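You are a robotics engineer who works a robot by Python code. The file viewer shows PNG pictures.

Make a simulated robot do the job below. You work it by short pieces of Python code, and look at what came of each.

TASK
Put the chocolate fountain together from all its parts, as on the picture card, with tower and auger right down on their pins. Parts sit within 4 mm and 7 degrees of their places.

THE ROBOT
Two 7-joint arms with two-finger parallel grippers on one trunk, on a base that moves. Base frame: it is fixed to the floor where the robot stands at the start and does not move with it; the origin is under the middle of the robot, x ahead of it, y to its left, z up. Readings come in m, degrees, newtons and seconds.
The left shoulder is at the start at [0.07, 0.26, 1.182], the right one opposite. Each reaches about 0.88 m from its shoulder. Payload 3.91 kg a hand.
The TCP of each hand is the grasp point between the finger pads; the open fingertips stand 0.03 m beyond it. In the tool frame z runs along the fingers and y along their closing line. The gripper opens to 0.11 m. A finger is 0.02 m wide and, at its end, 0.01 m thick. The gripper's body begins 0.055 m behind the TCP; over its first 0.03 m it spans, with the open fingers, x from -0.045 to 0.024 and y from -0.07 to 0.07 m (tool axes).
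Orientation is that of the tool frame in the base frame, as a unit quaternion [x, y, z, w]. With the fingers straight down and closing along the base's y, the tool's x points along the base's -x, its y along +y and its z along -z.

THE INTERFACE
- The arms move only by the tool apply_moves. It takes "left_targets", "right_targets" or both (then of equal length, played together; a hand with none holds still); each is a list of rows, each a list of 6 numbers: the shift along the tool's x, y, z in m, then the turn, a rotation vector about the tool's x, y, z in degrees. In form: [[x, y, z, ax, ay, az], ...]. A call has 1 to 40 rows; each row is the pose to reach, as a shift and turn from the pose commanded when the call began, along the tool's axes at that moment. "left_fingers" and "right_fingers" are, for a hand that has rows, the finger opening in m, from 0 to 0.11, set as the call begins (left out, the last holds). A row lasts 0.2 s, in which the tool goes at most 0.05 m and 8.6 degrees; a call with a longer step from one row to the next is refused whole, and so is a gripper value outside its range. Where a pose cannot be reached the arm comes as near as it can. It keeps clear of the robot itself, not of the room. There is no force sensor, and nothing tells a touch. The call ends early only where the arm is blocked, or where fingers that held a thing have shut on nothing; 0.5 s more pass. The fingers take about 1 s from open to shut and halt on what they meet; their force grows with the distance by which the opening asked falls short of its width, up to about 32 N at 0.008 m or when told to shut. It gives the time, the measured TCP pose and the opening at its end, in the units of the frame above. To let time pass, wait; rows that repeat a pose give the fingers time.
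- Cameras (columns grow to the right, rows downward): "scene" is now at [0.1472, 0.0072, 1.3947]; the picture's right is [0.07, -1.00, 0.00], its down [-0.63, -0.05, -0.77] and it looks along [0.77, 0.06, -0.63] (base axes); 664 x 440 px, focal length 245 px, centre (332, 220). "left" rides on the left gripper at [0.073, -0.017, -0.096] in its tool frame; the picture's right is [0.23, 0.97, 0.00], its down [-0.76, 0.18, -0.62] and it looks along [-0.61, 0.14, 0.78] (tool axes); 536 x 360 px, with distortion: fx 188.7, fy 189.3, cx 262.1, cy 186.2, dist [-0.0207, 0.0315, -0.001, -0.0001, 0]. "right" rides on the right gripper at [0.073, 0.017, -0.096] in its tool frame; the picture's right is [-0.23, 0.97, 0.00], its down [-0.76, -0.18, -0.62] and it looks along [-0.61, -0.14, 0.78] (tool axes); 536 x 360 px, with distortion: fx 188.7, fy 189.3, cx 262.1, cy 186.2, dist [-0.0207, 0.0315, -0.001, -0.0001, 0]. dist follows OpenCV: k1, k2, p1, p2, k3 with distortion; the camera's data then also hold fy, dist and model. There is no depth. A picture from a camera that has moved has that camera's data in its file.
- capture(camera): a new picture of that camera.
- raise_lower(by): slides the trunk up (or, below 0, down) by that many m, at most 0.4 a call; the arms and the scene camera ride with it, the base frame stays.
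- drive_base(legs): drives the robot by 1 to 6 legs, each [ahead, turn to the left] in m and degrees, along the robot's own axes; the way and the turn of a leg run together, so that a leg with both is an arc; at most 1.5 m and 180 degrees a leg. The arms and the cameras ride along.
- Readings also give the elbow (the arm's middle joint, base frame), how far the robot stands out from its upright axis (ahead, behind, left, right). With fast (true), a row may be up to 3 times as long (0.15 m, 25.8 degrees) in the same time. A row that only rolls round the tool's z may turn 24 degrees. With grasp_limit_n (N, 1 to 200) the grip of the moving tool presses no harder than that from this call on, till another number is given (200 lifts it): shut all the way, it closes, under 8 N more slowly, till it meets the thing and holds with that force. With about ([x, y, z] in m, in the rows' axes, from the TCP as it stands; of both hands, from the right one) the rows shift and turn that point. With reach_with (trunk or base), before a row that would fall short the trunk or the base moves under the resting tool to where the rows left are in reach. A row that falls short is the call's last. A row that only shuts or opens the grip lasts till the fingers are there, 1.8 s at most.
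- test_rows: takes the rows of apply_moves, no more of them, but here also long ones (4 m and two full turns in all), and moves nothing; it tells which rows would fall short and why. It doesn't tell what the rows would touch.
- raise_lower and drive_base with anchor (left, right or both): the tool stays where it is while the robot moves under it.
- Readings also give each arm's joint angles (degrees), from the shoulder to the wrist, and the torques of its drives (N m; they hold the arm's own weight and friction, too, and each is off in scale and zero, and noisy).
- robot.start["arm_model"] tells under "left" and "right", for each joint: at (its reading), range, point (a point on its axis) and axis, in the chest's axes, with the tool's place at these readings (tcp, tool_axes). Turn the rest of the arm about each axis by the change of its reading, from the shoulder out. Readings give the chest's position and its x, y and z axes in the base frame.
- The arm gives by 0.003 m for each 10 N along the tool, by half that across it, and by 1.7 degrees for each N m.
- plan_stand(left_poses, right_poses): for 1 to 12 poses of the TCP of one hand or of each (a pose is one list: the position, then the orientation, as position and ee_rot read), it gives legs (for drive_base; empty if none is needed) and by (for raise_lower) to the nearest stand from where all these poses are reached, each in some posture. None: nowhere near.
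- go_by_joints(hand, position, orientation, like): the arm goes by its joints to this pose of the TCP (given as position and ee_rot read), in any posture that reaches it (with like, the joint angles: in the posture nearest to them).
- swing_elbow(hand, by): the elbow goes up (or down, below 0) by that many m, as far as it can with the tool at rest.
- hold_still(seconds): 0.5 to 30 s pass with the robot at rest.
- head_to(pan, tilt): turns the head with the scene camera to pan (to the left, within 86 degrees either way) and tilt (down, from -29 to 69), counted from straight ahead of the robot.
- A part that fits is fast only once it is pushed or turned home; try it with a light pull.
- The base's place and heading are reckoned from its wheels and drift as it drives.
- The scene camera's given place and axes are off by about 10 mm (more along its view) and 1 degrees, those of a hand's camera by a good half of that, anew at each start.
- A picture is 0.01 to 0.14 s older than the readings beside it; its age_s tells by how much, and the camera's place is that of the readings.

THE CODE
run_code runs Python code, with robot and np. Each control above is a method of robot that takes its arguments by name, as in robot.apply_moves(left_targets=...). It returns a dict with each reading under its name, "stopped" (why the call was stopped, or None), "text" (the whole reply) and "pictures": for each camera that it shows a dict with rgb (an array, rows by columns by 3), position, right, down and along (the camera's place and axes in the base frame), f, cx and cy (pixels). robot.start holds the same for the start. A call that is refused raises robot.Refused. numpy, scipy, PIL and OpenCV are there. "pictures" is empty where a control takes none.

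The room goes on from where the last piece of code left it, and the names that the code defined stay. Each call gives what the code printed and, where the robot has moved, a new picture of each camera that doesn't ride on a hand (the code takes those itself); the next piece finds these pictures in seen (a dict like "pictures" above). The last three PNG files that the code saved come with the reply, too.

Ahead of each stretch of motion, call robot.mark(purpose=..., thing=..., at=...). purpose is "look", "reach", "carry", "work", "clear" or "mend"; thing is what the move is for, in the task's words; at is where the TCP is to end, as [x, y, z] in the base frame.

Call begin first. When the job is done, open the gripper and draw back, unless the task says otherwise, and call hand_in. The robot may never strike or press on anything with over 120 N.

Request:
begin()

```text
The code runs in /workdir/runs/start0.
t: 0.0
left_position: [0.575, 0.3242, 1.1123]
left_ee_rot: [0.0, 1.0, 0.0, 0.0]
left_opening: 0.11
left_joint angles: [126.9, 30.1, -122.0, 81.8, -83.7, 32.6, 134.5]
left_joint torques: [21.18, -4.16, 6.6, -3.18, 0.11, -0.02, -0.31]
left_elbow: [0.352, 0.427, 1.3752]
right_position: [0.3725, -0.1093, 1.0822]
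right_ee_rot: [0.0, 1.0, 0.002, 0.0]
right_opening: 0.1101
right_joint angles: [127.8, 18.2, -99.8, 130.6, -67.3, 28.4, -154.9]
right_joint torques: [18.13, 0.63, 4.75, -1.46, 0.03, 0.01, 0.02]
right_elbow: [0.3661, -0.3504, 1.4056]
trunk travel left (down, up): [-0.692, 0.248]
robot x, y, heading: [-0.001, 0.0003, -0.1]
stands out: [0.628, 0.284, 0.511, 0.42]
chest position: [-0.0013, 0.0006, 1.1827]
chest axes: [[1.0, 0.0, -0.0002], [0.0, 1.0, -0.0001], [0.0002, 0.0001, 1.0]]
head pan, tilt: [4.2, 39.3]
at 0 s; pictures: scene
```

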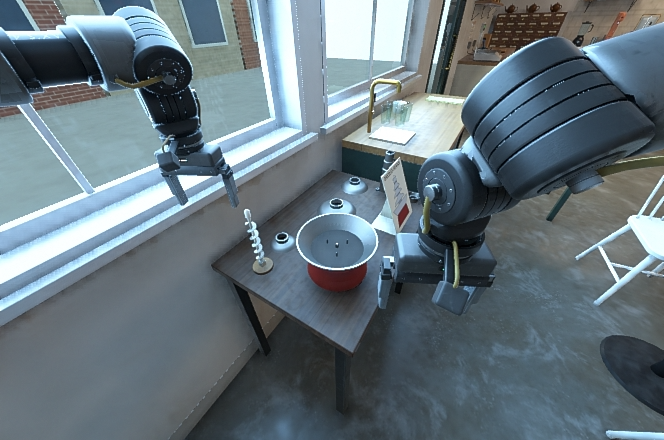

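```python
from PIL import Image
import cv2, json
print({k:(v if k not in('pictures','text') else '...') for k,v in robot.start.items()})
def save(p,name,box=None,s=1):
    im=Image.fromarray(p['rgb'].astype(np.uint8))
    if box: im=im.crop(box)
    if s!=1: im=im.resize((int(im.width*s),int(im.height*s)),Image.BICUBIC)
    im.save(name)
S0=robot.capture(camera='scene')['pictures']['scene']
L0=robot.capture(camera='left')['pictures']['left']
R0=robot.capture(camera='right')['pictures']['right']
for p in (S0,L0,R0): print({k:v for k,v in p.items() if k!='rgb'})
save(S0,'s.png',(200,130,440,330),5)
save(L0,'l.png',None,2);save(R0,'r.png',None,2)
```

```text
{'stopped': None, 'text': '...', 't': 0.0, 'left_position': [0.575, 0.3242, 1.1123], 'left_ee_rot': [0.0, 1.0, 0.0, 0.0], 'left_opening': 0.11, 'left_joint angles': [126.9, 30.1, -122.0, 81.8, -83.7, 32.6, 134.5], 'left_joint torques': [21.18, -4.16, 6.6, -3.18, 0.11, -0.02, -0.31], 'left_elbow': [0.352, 0.427, 1.3752], 'right_position': [0.3725, -0.1093, 1.0822], 'right_ee_rot': [0.0, 1.0, 0.002, 0.0], 'right_opening': 0.1101, 'right_joint angles': [127.8, 18.2, -99.8, 130.6, -67.3, 28.4, -154.9], 'right_joint torques': [18.13, 0.63, 4.75, -1.46, 0.03, 0.01, 0.02], 'right_elbow': [0.3661, -0.3504, 1.4056], 'trunk travel left (down, up)': [-0.692, 0.248], 'robot x, y, heading': [-0.001, 0.0003, -0.1], 'stands out': [0.628, 0.284, 0.511, 0.42], 'chest position': [-0.0013, 0.0006, 1.1827], 'chest axes': [[1.0, 0.0, -0.0002], [0.0, 1.0, -0.0001], [0.0002, 0.0001, 1.0]], 'head pan, tilt': [4.2, 39.3], 'pictures': '...', 'arm_model': {'left': {'at': [126.93, 30.08, -122.05, 81.81, -83.65, 32.59, 134.53], 'range': [[-66.0, 170.0], [-23.0, 147.0], [-147.0, 147.0], [2.0, 144.0], [-84.0, 84.0], [-115.0, 115.0], [-172.0, 172.0]],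 'point': [[0.0698, 0.1877, 0.0001], [0.0698, 0.2601, 0.0001], [0.1483, 0.317, 0.0591], [0.3519, 0.427, 0.1917], [0.5444, 0.2937, 0.1868], [0.5737, 0.3234, 0.1215], [0.5737, 0.3234, 0.0665]], 'axis': [[0.0, -1.0, -0.0001], [-0.6009, -0.0001, 0.7993], [-0.6917, -0.5012, -0.5201], [0.2968, 0.4592, -0.8373], [-0.5908, -0.6006, -0.5388], [-0.7128, 0.7013, -0.0001], [-0.0002, -0.0001, 1.0]], 'slides': [False, False, False, False, False, False, False], 'tcp': [0.5737, 0.3235, -0.0685], 'tool_axes': [[-1.0, 0.0001, -0.0002], [0.0001, 1.0, 0.0001], [0.0002, 0.0001, -1.0]]}, 'right': {'at': [127.8, 18.18, -99.83, 130.58, -67.33, 28.42, -154.91], 'range': [[-66.0, 170.0], [-23.0, 147.0], [-147.0, 147.0], [2.0, 144.0], [-84.0, 84.0], [-115.0, 115.0], [-172.0, 172.0]], 'point': [[0.0698, -0.1879, 0.0001], [0.0698, -0.2602, 0.0001], [0.155, -0.2957, 0.0662], [0.3646, -0.3493, 0.2221], [0.3372, -0.1257, 0.1584], [0.3707, -0.1099, 0.0903], [0.3708, -0.1099, 0.0353]], 'axis': [[0.0, -1.0, -0.0001], [0.613, 0.0001, -0.7901], [0.7506, -0.3121, 0.5824], [-0.5619, 0.1621, 0.8111], [0.7962, 0.372, 0.4772], [-0.4236, 0.9058, 0.0006], [0.0011, 0.0012, -1.0]], 'slides': [False, False, False, False, False, False, False], 'tcp': [0.3709, -0.1097, -0.0997], 'tool_axes': [[-1.0, 0.0005, -0.0011], [0.0005, 1.0, 0.0012], [0.0011, 0.0012, -1.0]]}}}
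{'position': array([0.1472, 0.0072, 1.3947]), 'right': array([ 7.280e-02, -9.973e-01,  1.000e-04]), 'down': array([-0.6313, -0.0462, -0.7742]), 'along': array([ 0.7721,  0.0564, -0.633 ]), 'f': 245.0, 'cx': 332.0, 'cy': 220.0, 'age_s': 0.047}
{'position': array([0.501 , 0.3077, 1.2096]), 'right': array([-2.267e-01,  9.740e-01, -2.000e-04]), 'down': array([0.7618, 0.1774, 0.6231]), 'along': array([ 0.6069,  0.1411, -0.7822]), 'f': 188.7, 'cx': 262.1, 'cy': 186.2, 'fy': 189.3, 'dist': array([-0.0207,  0.0315, -0.001 , -0.0001,  0.    ]), 'model': 'radial', 'age_s': 0.033}
{'position': array([ 0.2991, -0.0919,  1.1784]), 'right': array([0.2276, 0.9737, 0.0022]), 'down': array([ 0.7611, -0.1793,  0.6234]), 'along': array([ 0.6074, -0.1402, -0.782 ]), 'f': 188.7, 'cx': 262.1, 'cy': 186.2, 'fy': 189.3, 'dist': array([-0.0207,  0.0315, -0.001 , -0.0001,  0.    ]), 'model': 'radial', 'age_s': 0.046}
at 0 s; pictures: s.png, l.png, r.png
```

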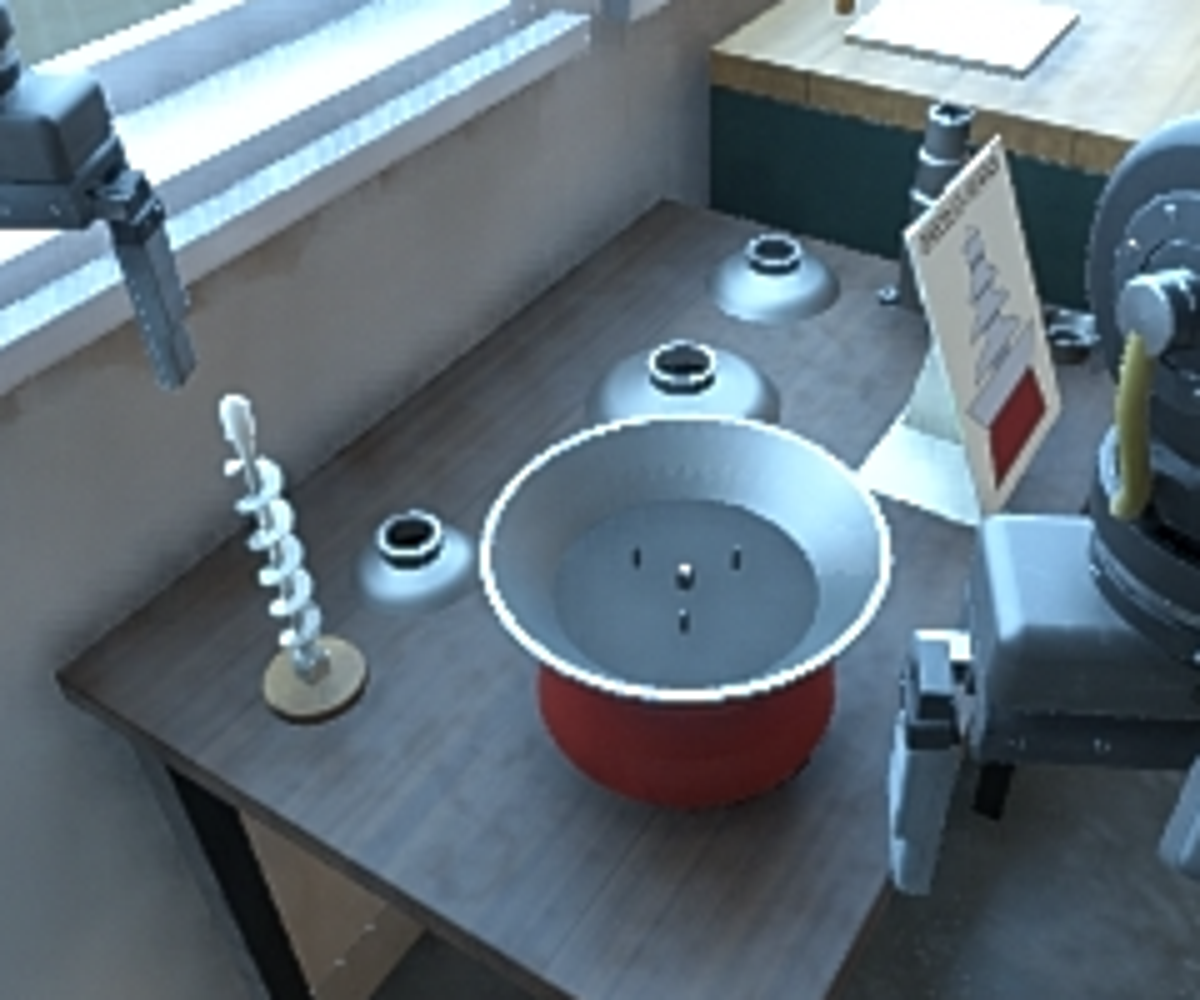

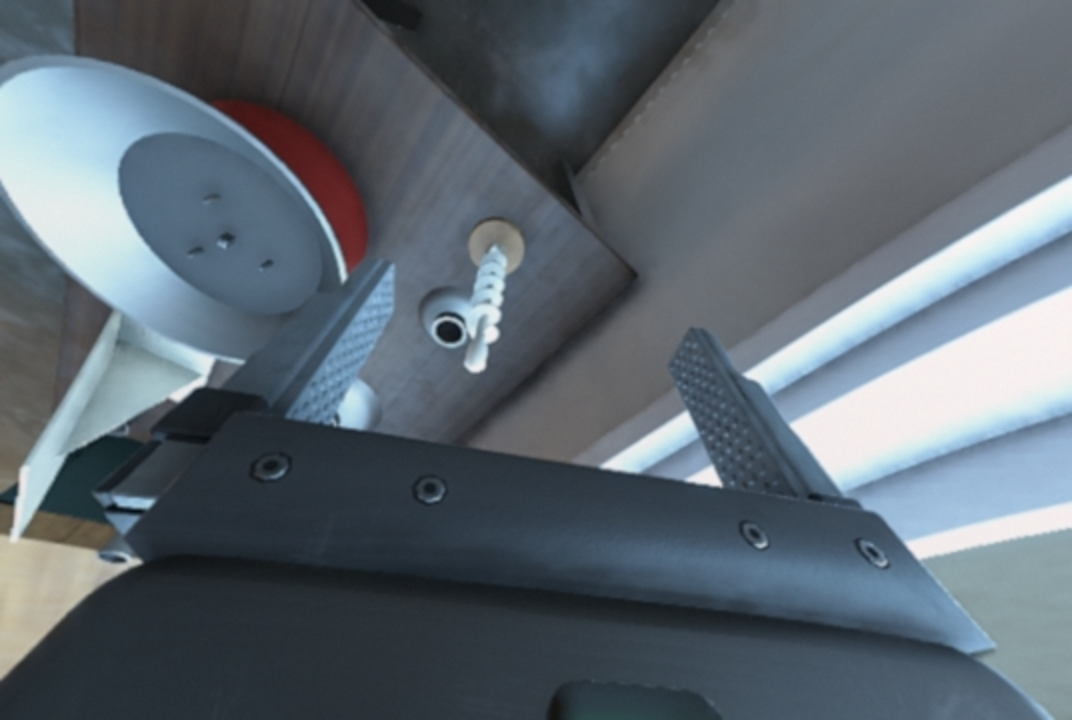

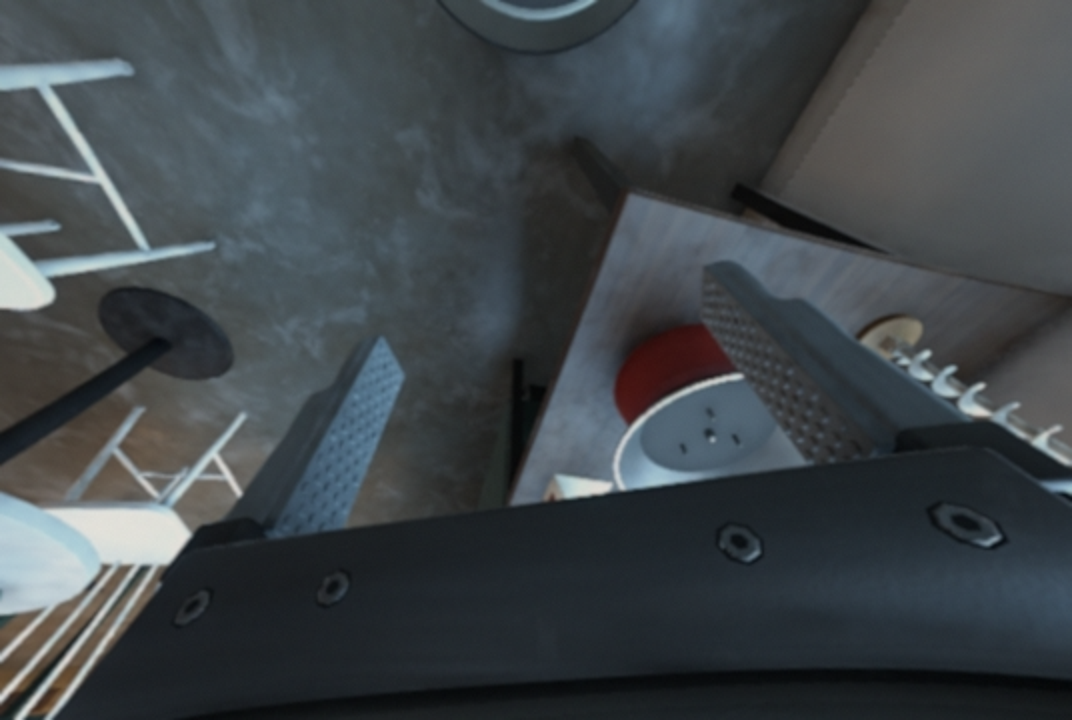

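```python
from scipy.spatial.transform import Rotation as Rot
from scipy.optimize import least_squares
np.set_printoptions(precision=4,suppress=True,linewidth=150)
def Kof(p): return np.array([[p['f'],0,p['cx']],[0,p.get('fy',p['f']),p['cy']],[0,0,1.]])
def Rof(p):
    R=np.stack([p['right'],p['down'],p['along']],1); u,s,vt=np.linalg.svd(R); return u@vt
def ray(p,uv):
    d=p.get('dist',np.zeros(5))
    n=cv2.undistortPoints(np.array([[uv]],float),Kof(p),np.array(d,float))[0,0]
    v=Rof(p)@np.array([n[0],n[1],1]); return np.array(p['position']),v/np.linalg.norm(v)
def proj(p,X):
    X=np.atleast_2d(X).astype(float)
    c=(X-p['position'])@Rof(p)
    uv,_=cv2.projectPoints(c.reshape(-1,1,3),np.zeros(3),np.zeros(3),Kof(p),np.array(p.get('dist',np.zeros(5)),float))
    return uv.reshape(-1,2)
def onz(p,uv,z):
    o,v=ray(p,uv); return o+v*(z-o[2])/v[2]
def tri(*obs):
    A=np.zeros((3,3));b=np.zeros(3)
    for p,uv in obs:
        o,v=ray(p,uv);M=np.eye(3)-np.outer(v,v);A+=M;b+=M@o
    X=np.linalg.solve(A,b)
    return X,[ (proj(p,X)[0]-uv).round(1) for p,uv in obs]
s=lambda x,y:(200+x/5-.5,130+y/5-.5)
h=lambda x,y:(x/2-.5,y/2-.5)
print('left corner',tri((S0,s(57,677)),(L0,h(637,274))))
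print('near corner',tri((S0,(352,353)),(R0,h(629,192))))
print('drive pin',tri((S0,s(685,570)),(L0,h(224,242)),(R0,h(712,438))))
print('auger top',tri((S0,s(234,400)),(L0,h(474,367))))
print('auger disk',tri((S0,s(315,675)),(L0,h(496,246)),(R0,h(891,339))))
print('small tier',tri((S0,s(410,532)),(L0,h(450,330))))
save(S0,'s.png',(360,140,430,250),10)
save(S0,'s2.png',None,2)
```

```text
left corner (array([0.6861, 0.4959, 0.7137]), [array([-4.5,  1.2]), array([-5.3,  1.4])])
near corner (array([ 0.4019, -0.0187,  0.7933]), [array([-1.1, -2.8]), array([-1.9, -2.9])])
drive pin (array([0.6947, 0.0476, 0.8539]), [array([-4.7, -0.8]), array([-6.2,  1.9]), array([-4.2, -3. ])])
auger top (array([0.708 , 0.3069, 0.9543]), [array([-1.1,  1.4]), array([-2. ,  2.3])])
auger disk (array([0.6698, 0.2986, 0.7628]), [array([-6. , -0.9]), array([-5.1,  0.1]), array([-5.2, -1. ])])
small tier (array([0.8247, 0.2606, 0.7364]), [array([-1.7,  2.1]), array([-2.5,  2.5])])
at 0 s; pictures: s.png, s2.png
```

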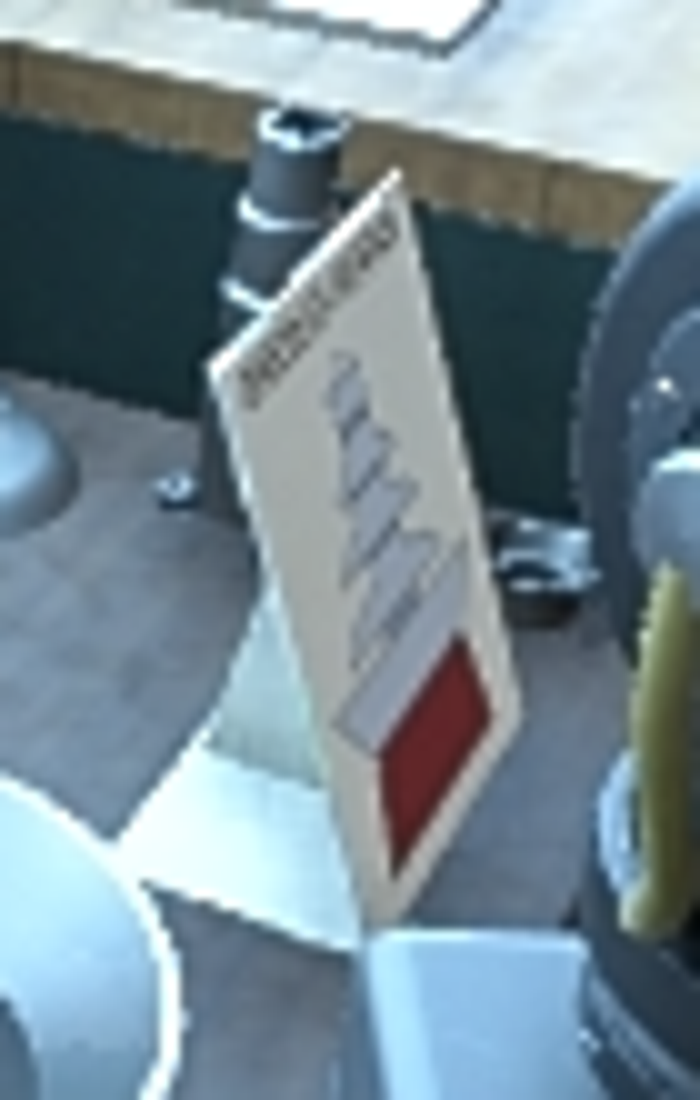

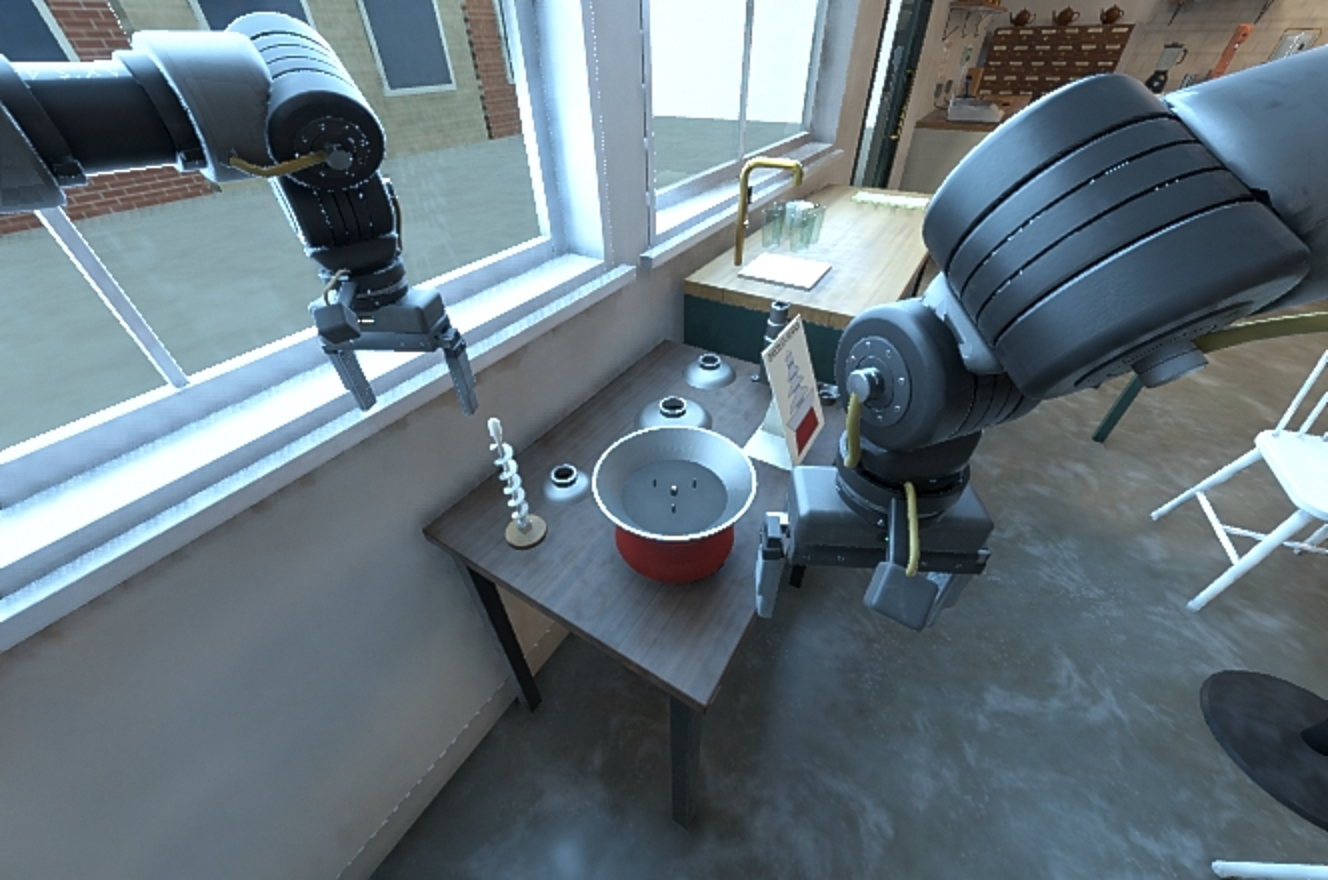

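```python
zt=0.75
for n,uv in dict(left=s(57,677),near=(352,353),far=s(665,198),edge=s(890,880),auger=s(315,680),t_small=s(415,570),t_big=s(684,410),t_mid=s(774,290),tower=s(925,305),crown=s(1070,355),card1=s(985,520),card2=s(1060,410),cardb=s(860,480)).items():
    print(n,onz(S0,uv,zt))
for n,uv in dict(leg=h(686,825),legL=h(533,710),wall=h(380,860),wall2=h(480,745),disk=h(1200,700),disk2=h(1260,790),disk3=h(1270,675),chair1=h(1152,517),chair2=h(1190,608),chair3=h(1215,870),leg3=h(795,585),leg4=h(1098,440)).items():
    print(n,onz(S0,uv,0))
for n,uv in dict(leg=h(580,142),disk=h(233,360),diskc=h(166,335),chairA=h(130,68),chairB=h(213,245),chairC=h(243,415),base=h(535,52)).items():
    print('R',n,onz(R0,uv,0))
```

```text
left [0.6634 0.4572 0.75  ]
near [ 0.4137 -0.0235  0.75  ]
far [1.3808 0.0945 0.75  ]
edge [ 0.5508 -0.0963  0.75  ]
auger [0.6736 0.2817 0.75  ]
t_small [0.7824 0.2382 0.75  ]
t_big [0.9931 0.0502 0.75  ]
t_mid [ 1.1958 -0.0272  0.75  ]
tower [ 1.1789 -0.1741  0.75  ]
crown [ 1.1025 -0.2994  0.75  ]
card1 [ 0.8691 -0.192   0.75  ]
card2 [ 1.0169 -0.2754  0.75  ]
cardb [ 0.9102 -0.0974  0.75  ]
leg [ 0.4628 -0.0182  0.    ]
legL [0.6823 0.4022 0.    ]
wall [0.3517 0.6501 0.    ]
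wall2 [0.5893 0.5136 0.    ]
disk [ 0.8404 -1.4074  0.    ]
disk2 [ 0.6312 -1.3914  0.    ]
disk3 [ 0.927  -1.6581  0.    ]
chair1 [ 1.5301 -1.7377  0.    ]
chair2 [ 1.1348 -1.5916  0.    ]
chair3 [ 0.4677 -1.1671  0.    ]
leg3 [ 1.1293 -0.3523  0.    ]
leg4 [ 1.998  -1.8151  0.    ]
R leg [0.4761 0.0208 0.    ]
R disk [ 0.891  -1.3919  0.    ]
R diskc [ 0.7397 -1.5433  0.    ]
R chairA [ 0.1083 -1.0017  0.    ]
R chairB [ 0.4929 -1.1376  0.    ]
R chairC [ 1.1585 -1.5583  0.    ]
R base [ 0.2718 -0.0589  0.    ]
at 0 s; pictures: none, as the robot has not moved
```

```python
AM=robot.start['arm_model']
def rotm(ax,a):
    x,y,z=ax;c=np.cos(a);s_=np.sin(a);C=1-c
    return np.array([[c+x*x*C,x*y*C-z*s_,x*z*C+y*s_],[y*x*C+z*s_,c+y*y*C,y*z*C-x*s_],[z*x*C-y*s_,z*y*C+x*s_,c+z*z*C]])
AMn={k:dict(at=np.array(v['at']),P=np.array(v['point']),A=np.array(v['axis'])/np.linalg.norm(v['axis'],axis=1)[:,None],tcp=np.array(v['tcp']),T=np.array(v['tool_axes']).T,rng=np.array(v['range'])) for k,v in AM.items()}
def fk(hand,q):
    m=AMn[hand];R=np.eye(3);t=np.zeros(3);pts=[];axs=[]
    for i in range(7):
        pts.append(R@m['P'][i]+t);axs.append(R@m['A'][i])
        Ri=rotm(m['A'][i],np.radians(q[i]-m['at'][i]))
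        t=R@(m['P'][i]-Ri@m['P'][i])+t;R=R@Ri
    return R@m['tcp']+t,R@m['T'],np.array(pts),np.array(axs)
for hand in('left','right'):
    for e in (2,15,30,60,90,120,144):
        q=AMn[hand]['at'].copy();q[3]=e
        out=[]
        for q5 in(-84,0,84):
            q[4]=q5
            p,R,pts,_=fk(hand,q);out.append(np.linalg.norm(pts[5]-pts[1]).round(3))
        print(hand,e,out)
print(fk('right',np.zeros(7)))
print(fk('left',np.zeros(7)))
```

```text
left 2 [np.float64(0.624), np.float64(0.689), np.float64(0.624)]
left 15 [np.float64(0.626), np.float64(0.69), np.float64(0.626)]
left 30 [np.float64(0.619), np.float64(0.681), np.float64(0.619)]
left 60 [np.float64(0.576), np.float64(0.628), np.float64(0.576)]
left 90 [np.float64(0.497), np.float64(0.533), np.float64(0.497)]
left 120 [np.float64(0.39), np.float64(0.402), np.float64(0.39)]
left 144 [np.float64(0.293), np.float64(0.279), np.float64(0.293)]
right 2 [np.float64(0.624), np.float64(0.689), np.float64(0.624)]
right 15 [np.float64(0.626), np.float64(0.69), np.float64(0.626)]
right 30 [np.float64(0.619), np.float64(0.681), np.float64(0.619)]
right 60 [np.float64(0.576), np.float64(0.628), np.float64(0.576)]
right 90 [np.float64(0.497), np.float64(0.532), np.float64(0.497)]
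right 120 [np.float64(0.39), np.float64(0.402), np.float64(0.39)]
right 144 [np.float64(0.293), np.float64(0.279), np.float64(0.293)]
(array([ 0.07  , -0.2601, -0.8779]), array([[-1.    ,  0.0001,  0.0002],
       [ 0.0001,  1.    ,  0.0001],
       [-0.0002,  0.0001, -1.    ]]), array([[ 0.0698, -0.1879,  0.0001],
       [ 0.0698, -0.2602,  0.0001],
       [ 0.0698, -0.2603, -0.1134],
       [ 0.1009, -0.2602, -0.3783],
       [ 0.07  , -0.2602, -0.6103],
       [ 0.07  , -0.2603, -0.6879],
       [ 0.07  , -0.2602, -0.7429]]), array([[ 0.    , -1.    , -0.0001],
       [-1.    ,  0.    , -0.0001],
       [ 0.0002,  0.0001, -1.    ],
       [-0.    , -1.    , -0.0001],
       [-1.    ,  0.    , -0.0003],
       [-0.    , -1.    , -0.0001],
       [ 0.0002,  0.0001, -1.    ]]))
(array([ 0.0698,  0.2604, -0.8779]), array([[-1.    , -0.0001,  0.0001],
       [-0.0001,  1.    ,  0.    ],
       [-0.0001,  0.    , -1.    ]]), array([[ 0.0698,  0.1877,  0.0001],
       [ 0.0698,  0.2601,  0.0001],
       [ 0.0698,  0.2601, -0.1134],
       [ 0.1008,  0.2602, -0.3783],
       [ 0.0698,  0.2602, -0.6104],
       [ 0.0698,  0.2603, -0.6879],
       [ 0.0698,  0.2603, -0.7429]]), array([[ 0.    , -1.    , -0.0001],
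       [ 1.    , -0.    ,  0.0001],
       [-0.0001, -0.0001,  1.    ],
       [ 0.0001, -1.    , -0.0001],
       [ 1.    ,  0.0001,  0.0001],
       [ 0.0001, -1.    , -0.    ],
       [-0.0001, -0.    ,  1.    ]]))
at 0 s; pictures: none, as the robot has not moved
```

```python
O=np.array([0.414,-0.024]);U=np.array([0.892,-0.451]);N=np.array([0.451,0.892])
def on_a(p,uv,a):
    o,v=ray(p,uv);t=(a-(o[:2]-O)@U)/(v[:2]@U);X=o+t*v;return X,(X[:2]-O)@N
print(on_a(S0,s(905,235),0.482),on_a(S0,s(998,137),0.651),on_a(S0,s(950,115),0.75))
def endpose(legs,x=0,y=0,th=0,n=20):
    path=[]
    for d,t in legs:
        for i in range(n):
            th+=np.radians(t)/n/2;x+=d/n*np.cos(th);y+=d/n*np.sin(th);th+=np.radians(t)/n/2;path.append((x,y,th))
    return np.array(path)
goal=O+0.38*U-0.35*N
r=least_squares(lambda v:endpose([[0,-70],[v[0],v[1]],[0.25,133.2-v[1]]])[-1,:2]-goal,[0.6,50])
legs=[[0,-70],[r.x[0],r.x[1]],[0.25,133.2-r.x[1]]];P=endpose(legs)
print(legs,goal,np.linalg.norm(P[:,:2]-O,axis=1).min(),np.linalg.norm(P[:,:2]-[.49,-1.14],axis=1).min(),np.linalg.norm(P[:,:2]-[.11,-1.0],axis=1).min())
```

```text
(array([ 0.9129, -0.106 ,  0.9725]), np.float64(0.15183016791564136)) (array([ 1.0605, -0.1888,  0.9799]), np.float64(0.14453920823094674)) (array([ 1.181 , -0.1699,  0.9442]), np.float64(0.21578243864775012))
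[[0, -70], [np.float64(0.6774498535654215), np.float64(29.528395861526665)], [0.25, np.float64(103.67160413847333)]] [ 0.5951 -0.5076] 0.36657376090381477 0.5567704300530919 0.5241749210213902
at 0 s; pictures: none, as the robot has not moved
```

```python
robot.mark(purpose='reach',thing='tower',at=[0.86,-0.22,1.08])
r=robot.drive_base(legs=[[0,-70],[0.677,29.5],[0.25,103.7]])
print(r['text'])
last=r
```

```text
t: 11.7
left_position: [0.5345, 0.1433, 1.1139]
left_ee_rot: [-0.546, 0.838, 0.0, 0.0]
left_opening: 0.11
left_joint angles: [126.8, 30.1, -121.8, 81.7, -83.8, 32.5, 134.4]
left_joint torques: [21.57, -3.71, 6.37, -2.86, 0.05, 0.02, -0.28]
left_elbow: [0.3499, -0.0137, 1.3746]
right_position: [0.8473, -0.2174, 1.0827]
right_ee_rot: [-0.545, 0.838, 0.0, -0.001]
right_opening: 0.1101
right_joint angles: [127.8, 18.2, -99.8, 130.6, -67.4, 28.5, -155.0]
right_joint torques: [17.54, 0.32, 4.86, -1.9, 0.02, -0.06, 0.06]
right_elbow: [1.0626, -0.32, 1.4038]
trunk travel left (down, up): [-0.692, 0.248]
robot x, y, heading: [0.5982, -0.5131, 66.0]
stands out: [0.629, 0.284, 0.511, 0.421]
chest position: [0.5969, -0.5119, 1.1819]
chest axes: [[0.4057, 0.914, -0.0002], [-0.914, 0.4057, 0.0001], [0.0002, 0.0001, 1.0]]
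head pan, tilt: [4.2, 39.3]
cut short: leg 3
at 12 s; pictures: scene
```

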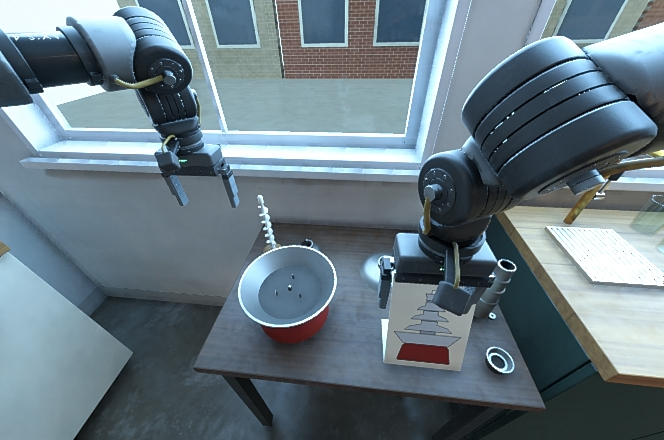

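```python
print(r['stopped'],[k for k in r])
S1=seen['scene']
L1=robot.capture(camera='left')['pictures']['left']
rr=robot.capture(camera='right');R1=rr['pictures']['right'];print(rr['text'])
save(S1,'s.png',(180,180,560,420),3.5)
save(L1,'l.png',None,2);save(R1,'r.png',None,2)
```

```text
None ['stopped', 'text', 't', 'left_position', 'left_ee_rot', 'left_opening', 'left_joint angles', 'left_joint torques', 'left_elbow', 'right_position', 'right_ee_rot', 'right_opening', 'right_joint angles', 'right_joint torques', 'right_elbow', 'trunk travel left (down, up)', 'robot x, y, heading', 'stands out', 'chest position', 'chest axes', 'head pan, tilt', 'cut short', 'pictures']
taken
at 12 s; pictures: s.png, l.png, r.png
```

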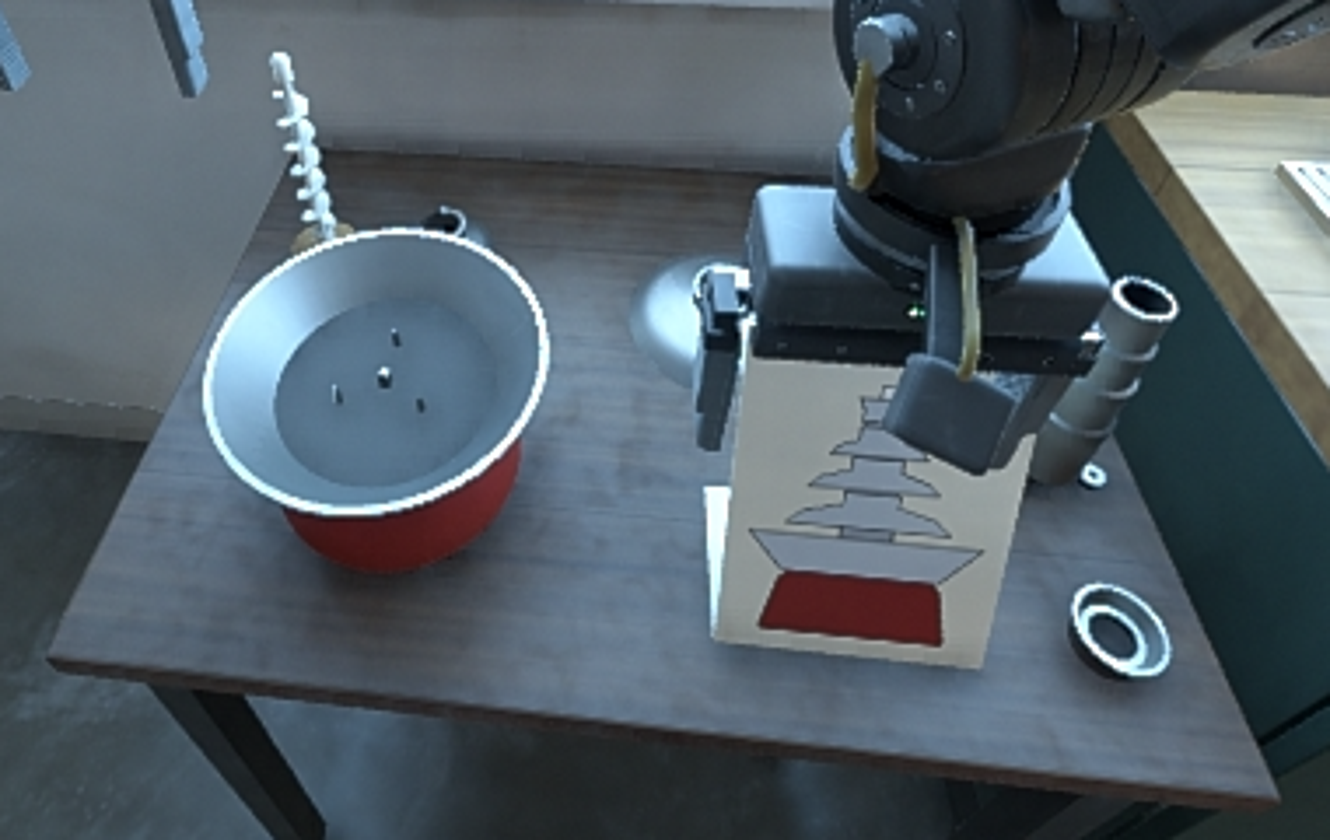

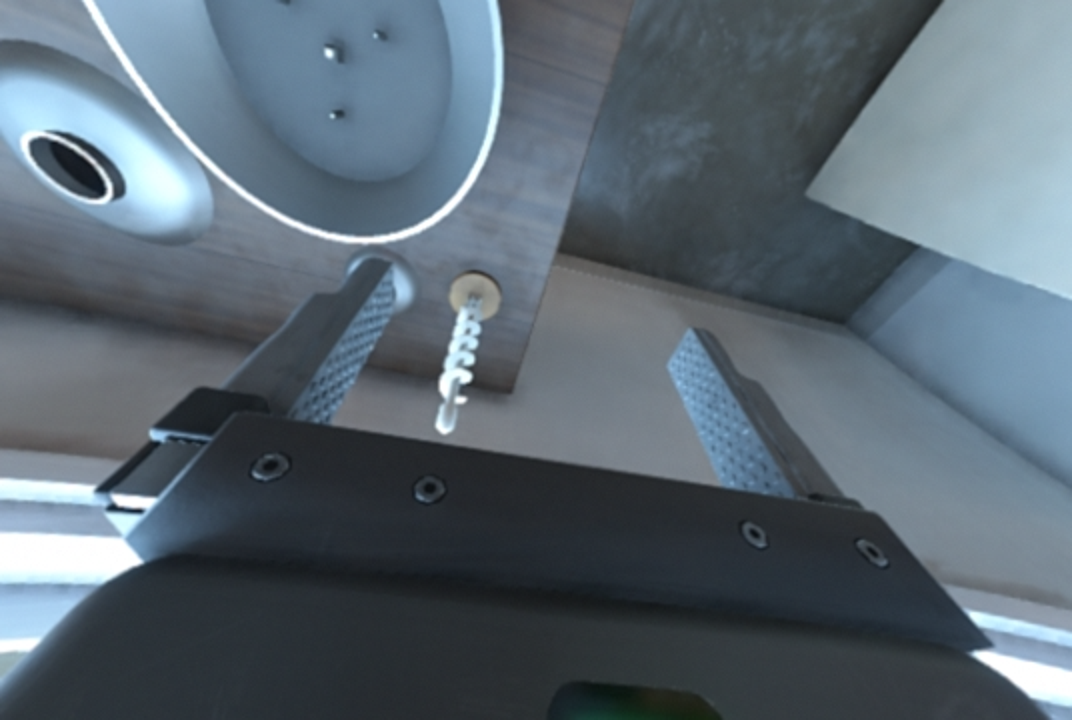

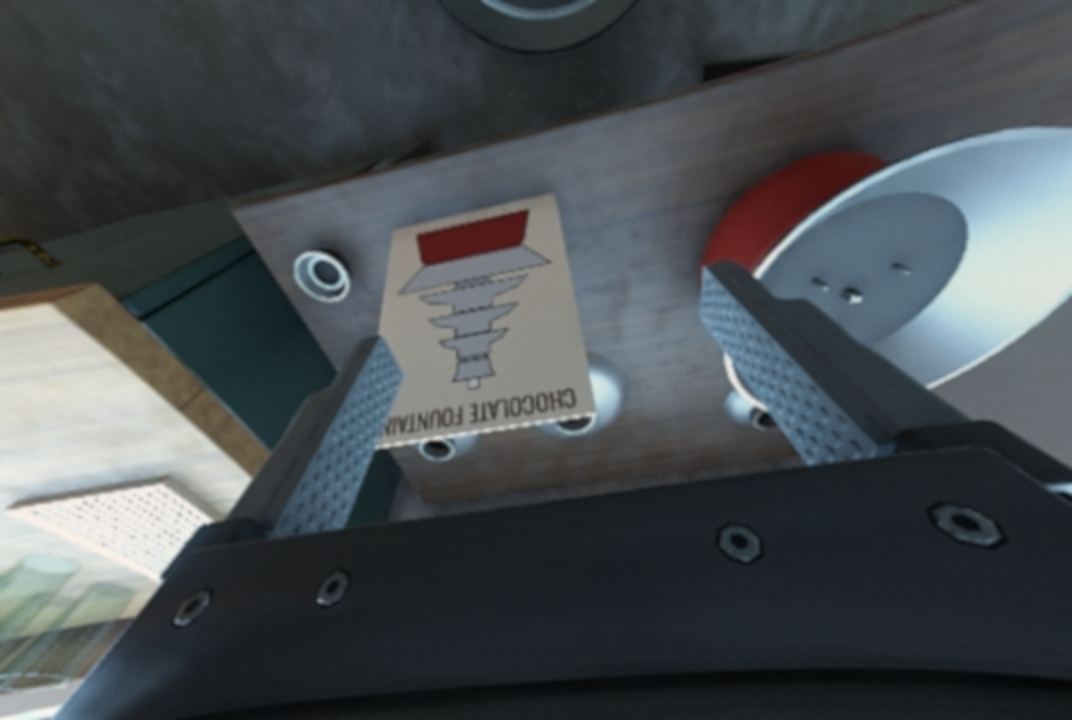

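```python
print(r['cut short'])
def undist_pts(p,uv): return cv2.undistortPoints(np.array([uv],float),Kof(p),p['dist'],P=Kof(p))[0]
src=np.float32([h(596,414),h(364,449),h(392,231),h(553,194)])
dst=np.float32([[20,20],[620,20],[620,900],[20,900]])
H=cv2.getPerspectiveTransform(src,dst)
Image.fromarray(cv2.warpPerspective(R1['rgb'],H,(640,920),flags=cv2.INTER_CUBIC)).save('card.png')
def zoom(p,box,s,name=None,pts=None,curves=None,gain=1):
    # returns enlarged crop, with ticks in original pixel coordinates
    x0,y0,x1,y1=[int(v) for v in box]
    im=np.array(Image.fromarray(p['rgb'].astype(np.uint8)).crop((x0,y0,x1,y1)).resize((int((x1-x0)*s),int((y1-y0)*s)),Image.BICUBIC))
    if gain!=1: im=(255*(im/255.)**(1/gain)).astype(np.uint8)
    im=np.ascontiguousarray(im)
    f=lambda u,v:(int(round(((u+.5-x0)*s-.5)*16)),int(round(((v+.5-y0)*s-.5)*16)))
    for u in range((x0//10+1)*10,x1,10):
        X=f(u,0)[0]//16;cv2.line(im,(X,0),(X,6),(255,255,0),1)
        if s>=4 or u%20==0: cv2.putText(im,str(u),(X-12,18),0,.4,(255,255,0),1)
    for v in range((y0//10+1)*10,y1,10):
        Y=f(0,v)[1]//16;cv2.line(im,(0,Y),(6,Y),(255,255,0),1);cv2.putText(im,str(v),(8,Y+4),0,.4,(255,255,0),1)
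    if pts is not None:
        for u,v in pts: cv2.circle(im,f(u,v),28,(255,0,0),-1,cv2.LINE_AA,4)
    for c in (curves or []):
        cv2.polylines(im,[np.array([f(*q) for q in np.clip(c,-5000,5000)],np.int32)],False,(255,0,255),1,cv2.LINE_AA,4)
    if name: Image.fromarray(im).save(name)
    return im
def mosaic(ims,name):
    Hh=max(i.shape[0] for i in ims)
    Image.fromarray(np.hstack([np.pad(i,((0,Hh-i.shape[0]),(0,4),(0,0))) for i in ims])).save(name)
mosaic([zoom(L1,(130,0,200,70),9),zoom(R1,(395,115,465,170),9)],'a.png')
mosaic([zoom(L1,(205,128,260,225),9),zoom(L0,(210,100,270,195),9),zoom(R0,(425,150,536,245),5)],'b.png')
```

```text
leg 3
at 12 s; pictures: card.png, a.png, b.png
```

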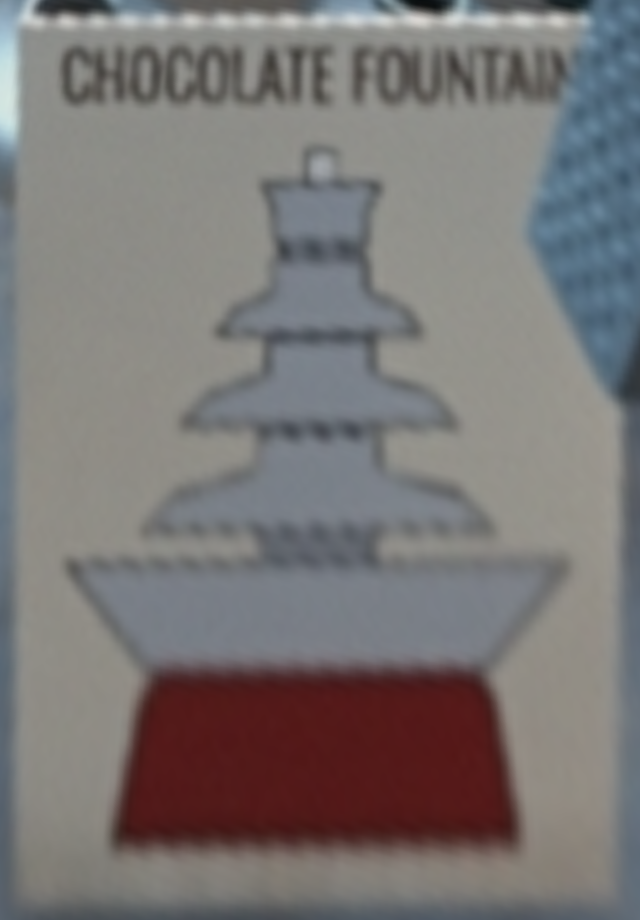

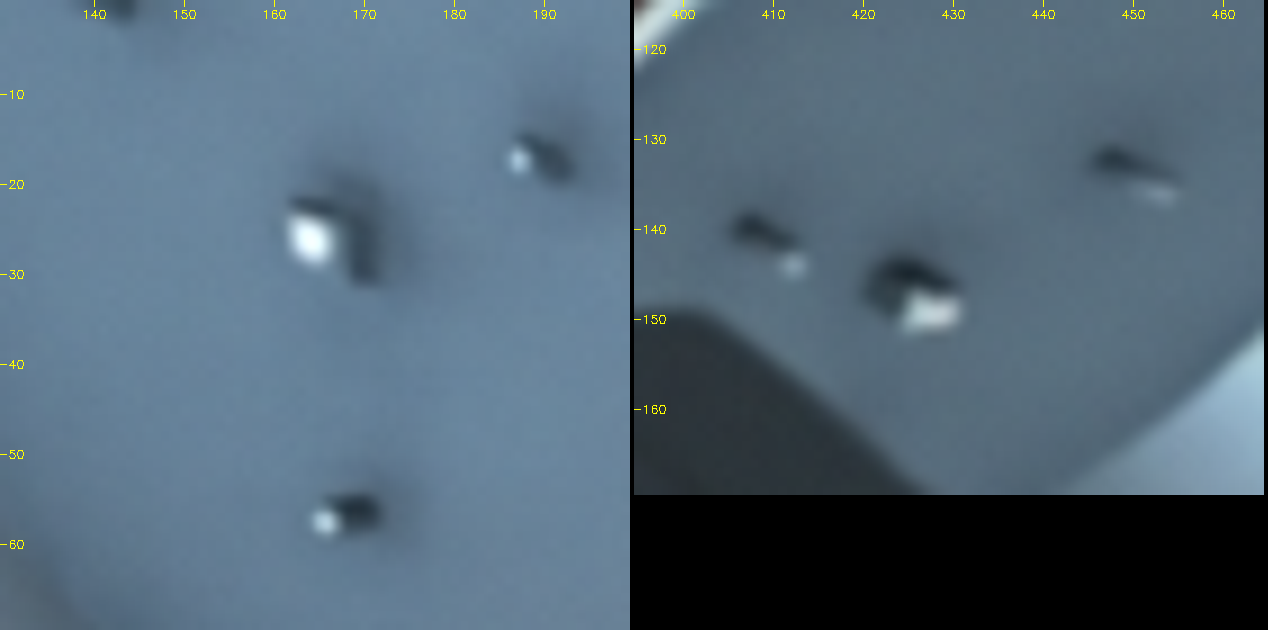

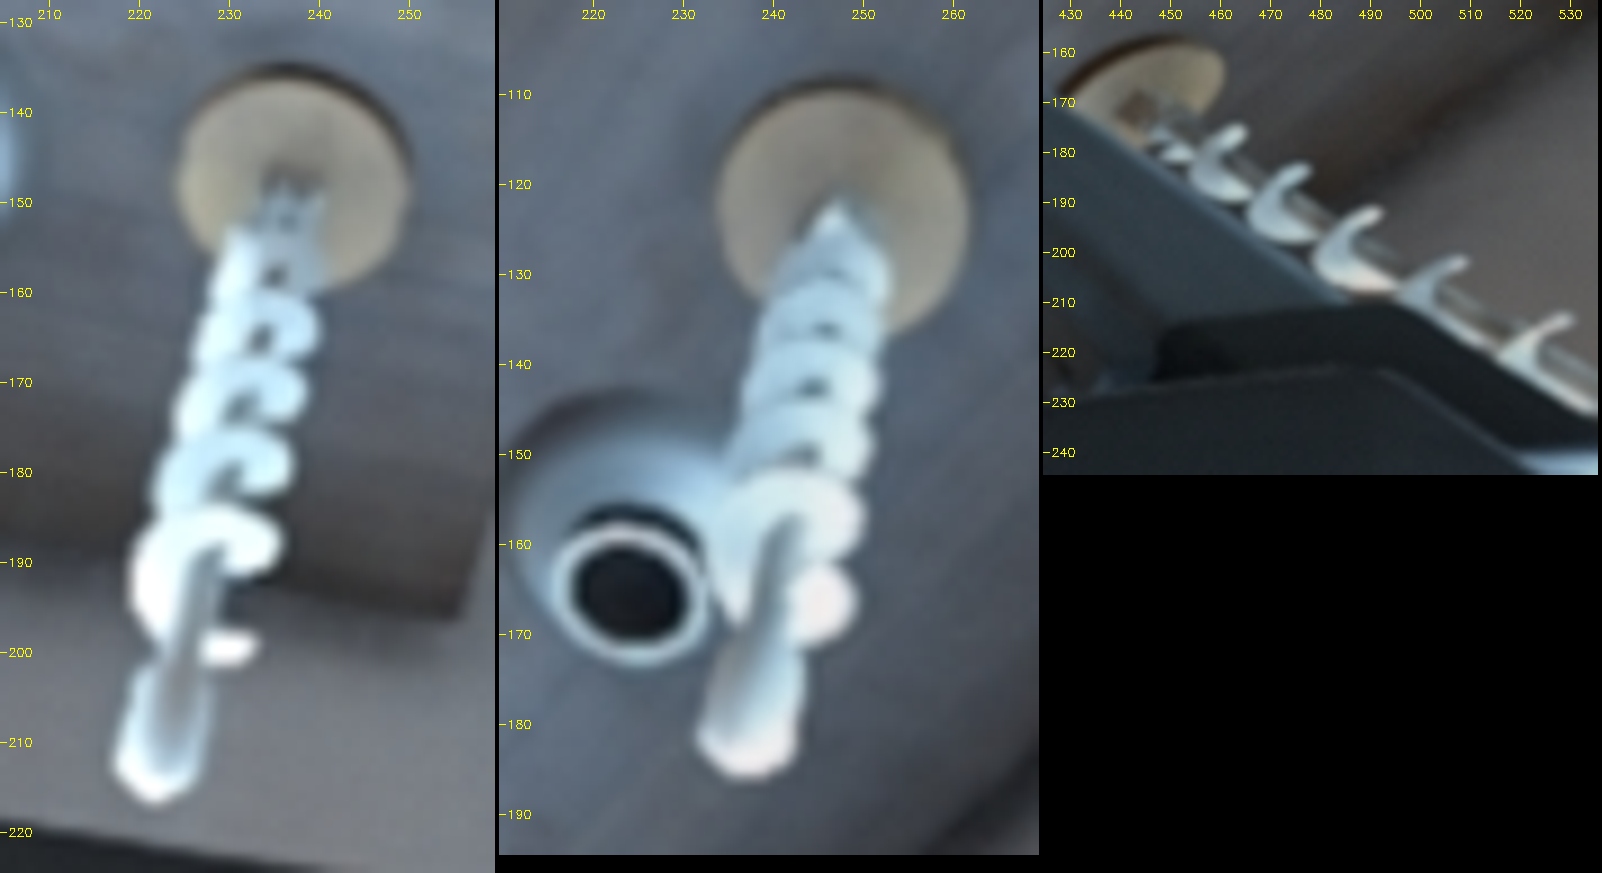

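```python
def tiles(lst,name,w=12,s=10,n=6,gain=1.3):
    ims=[]
    for lab,p,uv in lst:
        u,v=int(round(uv[0])),int(round(uv[1]))
        im=zoom(p,(u-w,v-w,u+w+1,v+w+1),s,pts=[uv],gain=gain)
        cv2.putText(im,f'{lab} {uv[0]:.1f},{uv[1]:.1f}',(5,im.shape[0]-6),0,.5,(0,255,0),1)
        ims.append(np.pad(im,((0,3),(0,3),(0,0))))
    while len(ims)%n: ims.append(ims[0]*0)
    Image.fromarray(np.vstack([np.hstack(ims[i:i+n]) for i in range(0,len(ims),n)])).save(name)
s1=lambda x,y:(180+x/3.5-.5,180+y/3.5-.5)
PIC=dict(S0=S0,L0=L0,R0=R0,S1=S1,L1=L1,R1=R1)
OBS={
('S1','tFL'):s1(46,657),('S1','tFR'):s1(1280,799),('S1','cBL'):s1(714,640),('S1','cBR'):s1(981,668),('S1','drive'):s1(383,373),('S1','pL'):s1(335,388),('S1','pB'):s1(394,331),('S1','pR'):s1(420,399),
('R1','tFR'):h(231,209),('R1','cBL'):h(553,194),('R1','cBR'):h(392,231),('R1','cTL'):h(596,415),('R1','drive'):(427.7,149.3),('R1','pL'):(453,136),('R1','pR'):(412.2,144),('R1','tBR'):h(424,503),
('L1','drive'):(164,26.2),('L1','pL'):(187.2,17.3),('L1','pB'):(165.7,57.5),('L1','tBL'):h(513,393),('L1','aug'):(222,212.5),('S1','aug'):s1(279,57),
('S0','tBL'):s(57,677),('S0','tFL'):(352,352),('S0','tBR'):s(665,198),('S0','drive'):s(685,569),('S0','pL'):s(684,611),('S0','pB'):s(636,546),('S0','pR'):s(737,547),('S0','aug'):s(234,402),('S0','cTL'):s(905,235),('S0','cBR'):s(1060,410),
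('L0','tBL'):h(637,274),('L0','drive'):h(223,243),('L0','pL'):h(205,203),('L0','pB'):h(262,267),('L0','pR'):h(189,254),('L0','aug'):(237.2,181),
('R0','tFL'):h(629,192),('R0','drive'):h(713,439),('R0','pL'):h(712,416),('R0','pB'):h(740,446),('R0','pR'):h(685,454)}
it=[(k[0]+k[1],PIC[k[0]],v) for k,v in OBS.items()]
tiles(it[:24],'a.png');tiles(it[24:],'b.png')
```

```text
at 12 s; pictures: a.png, b.png
```

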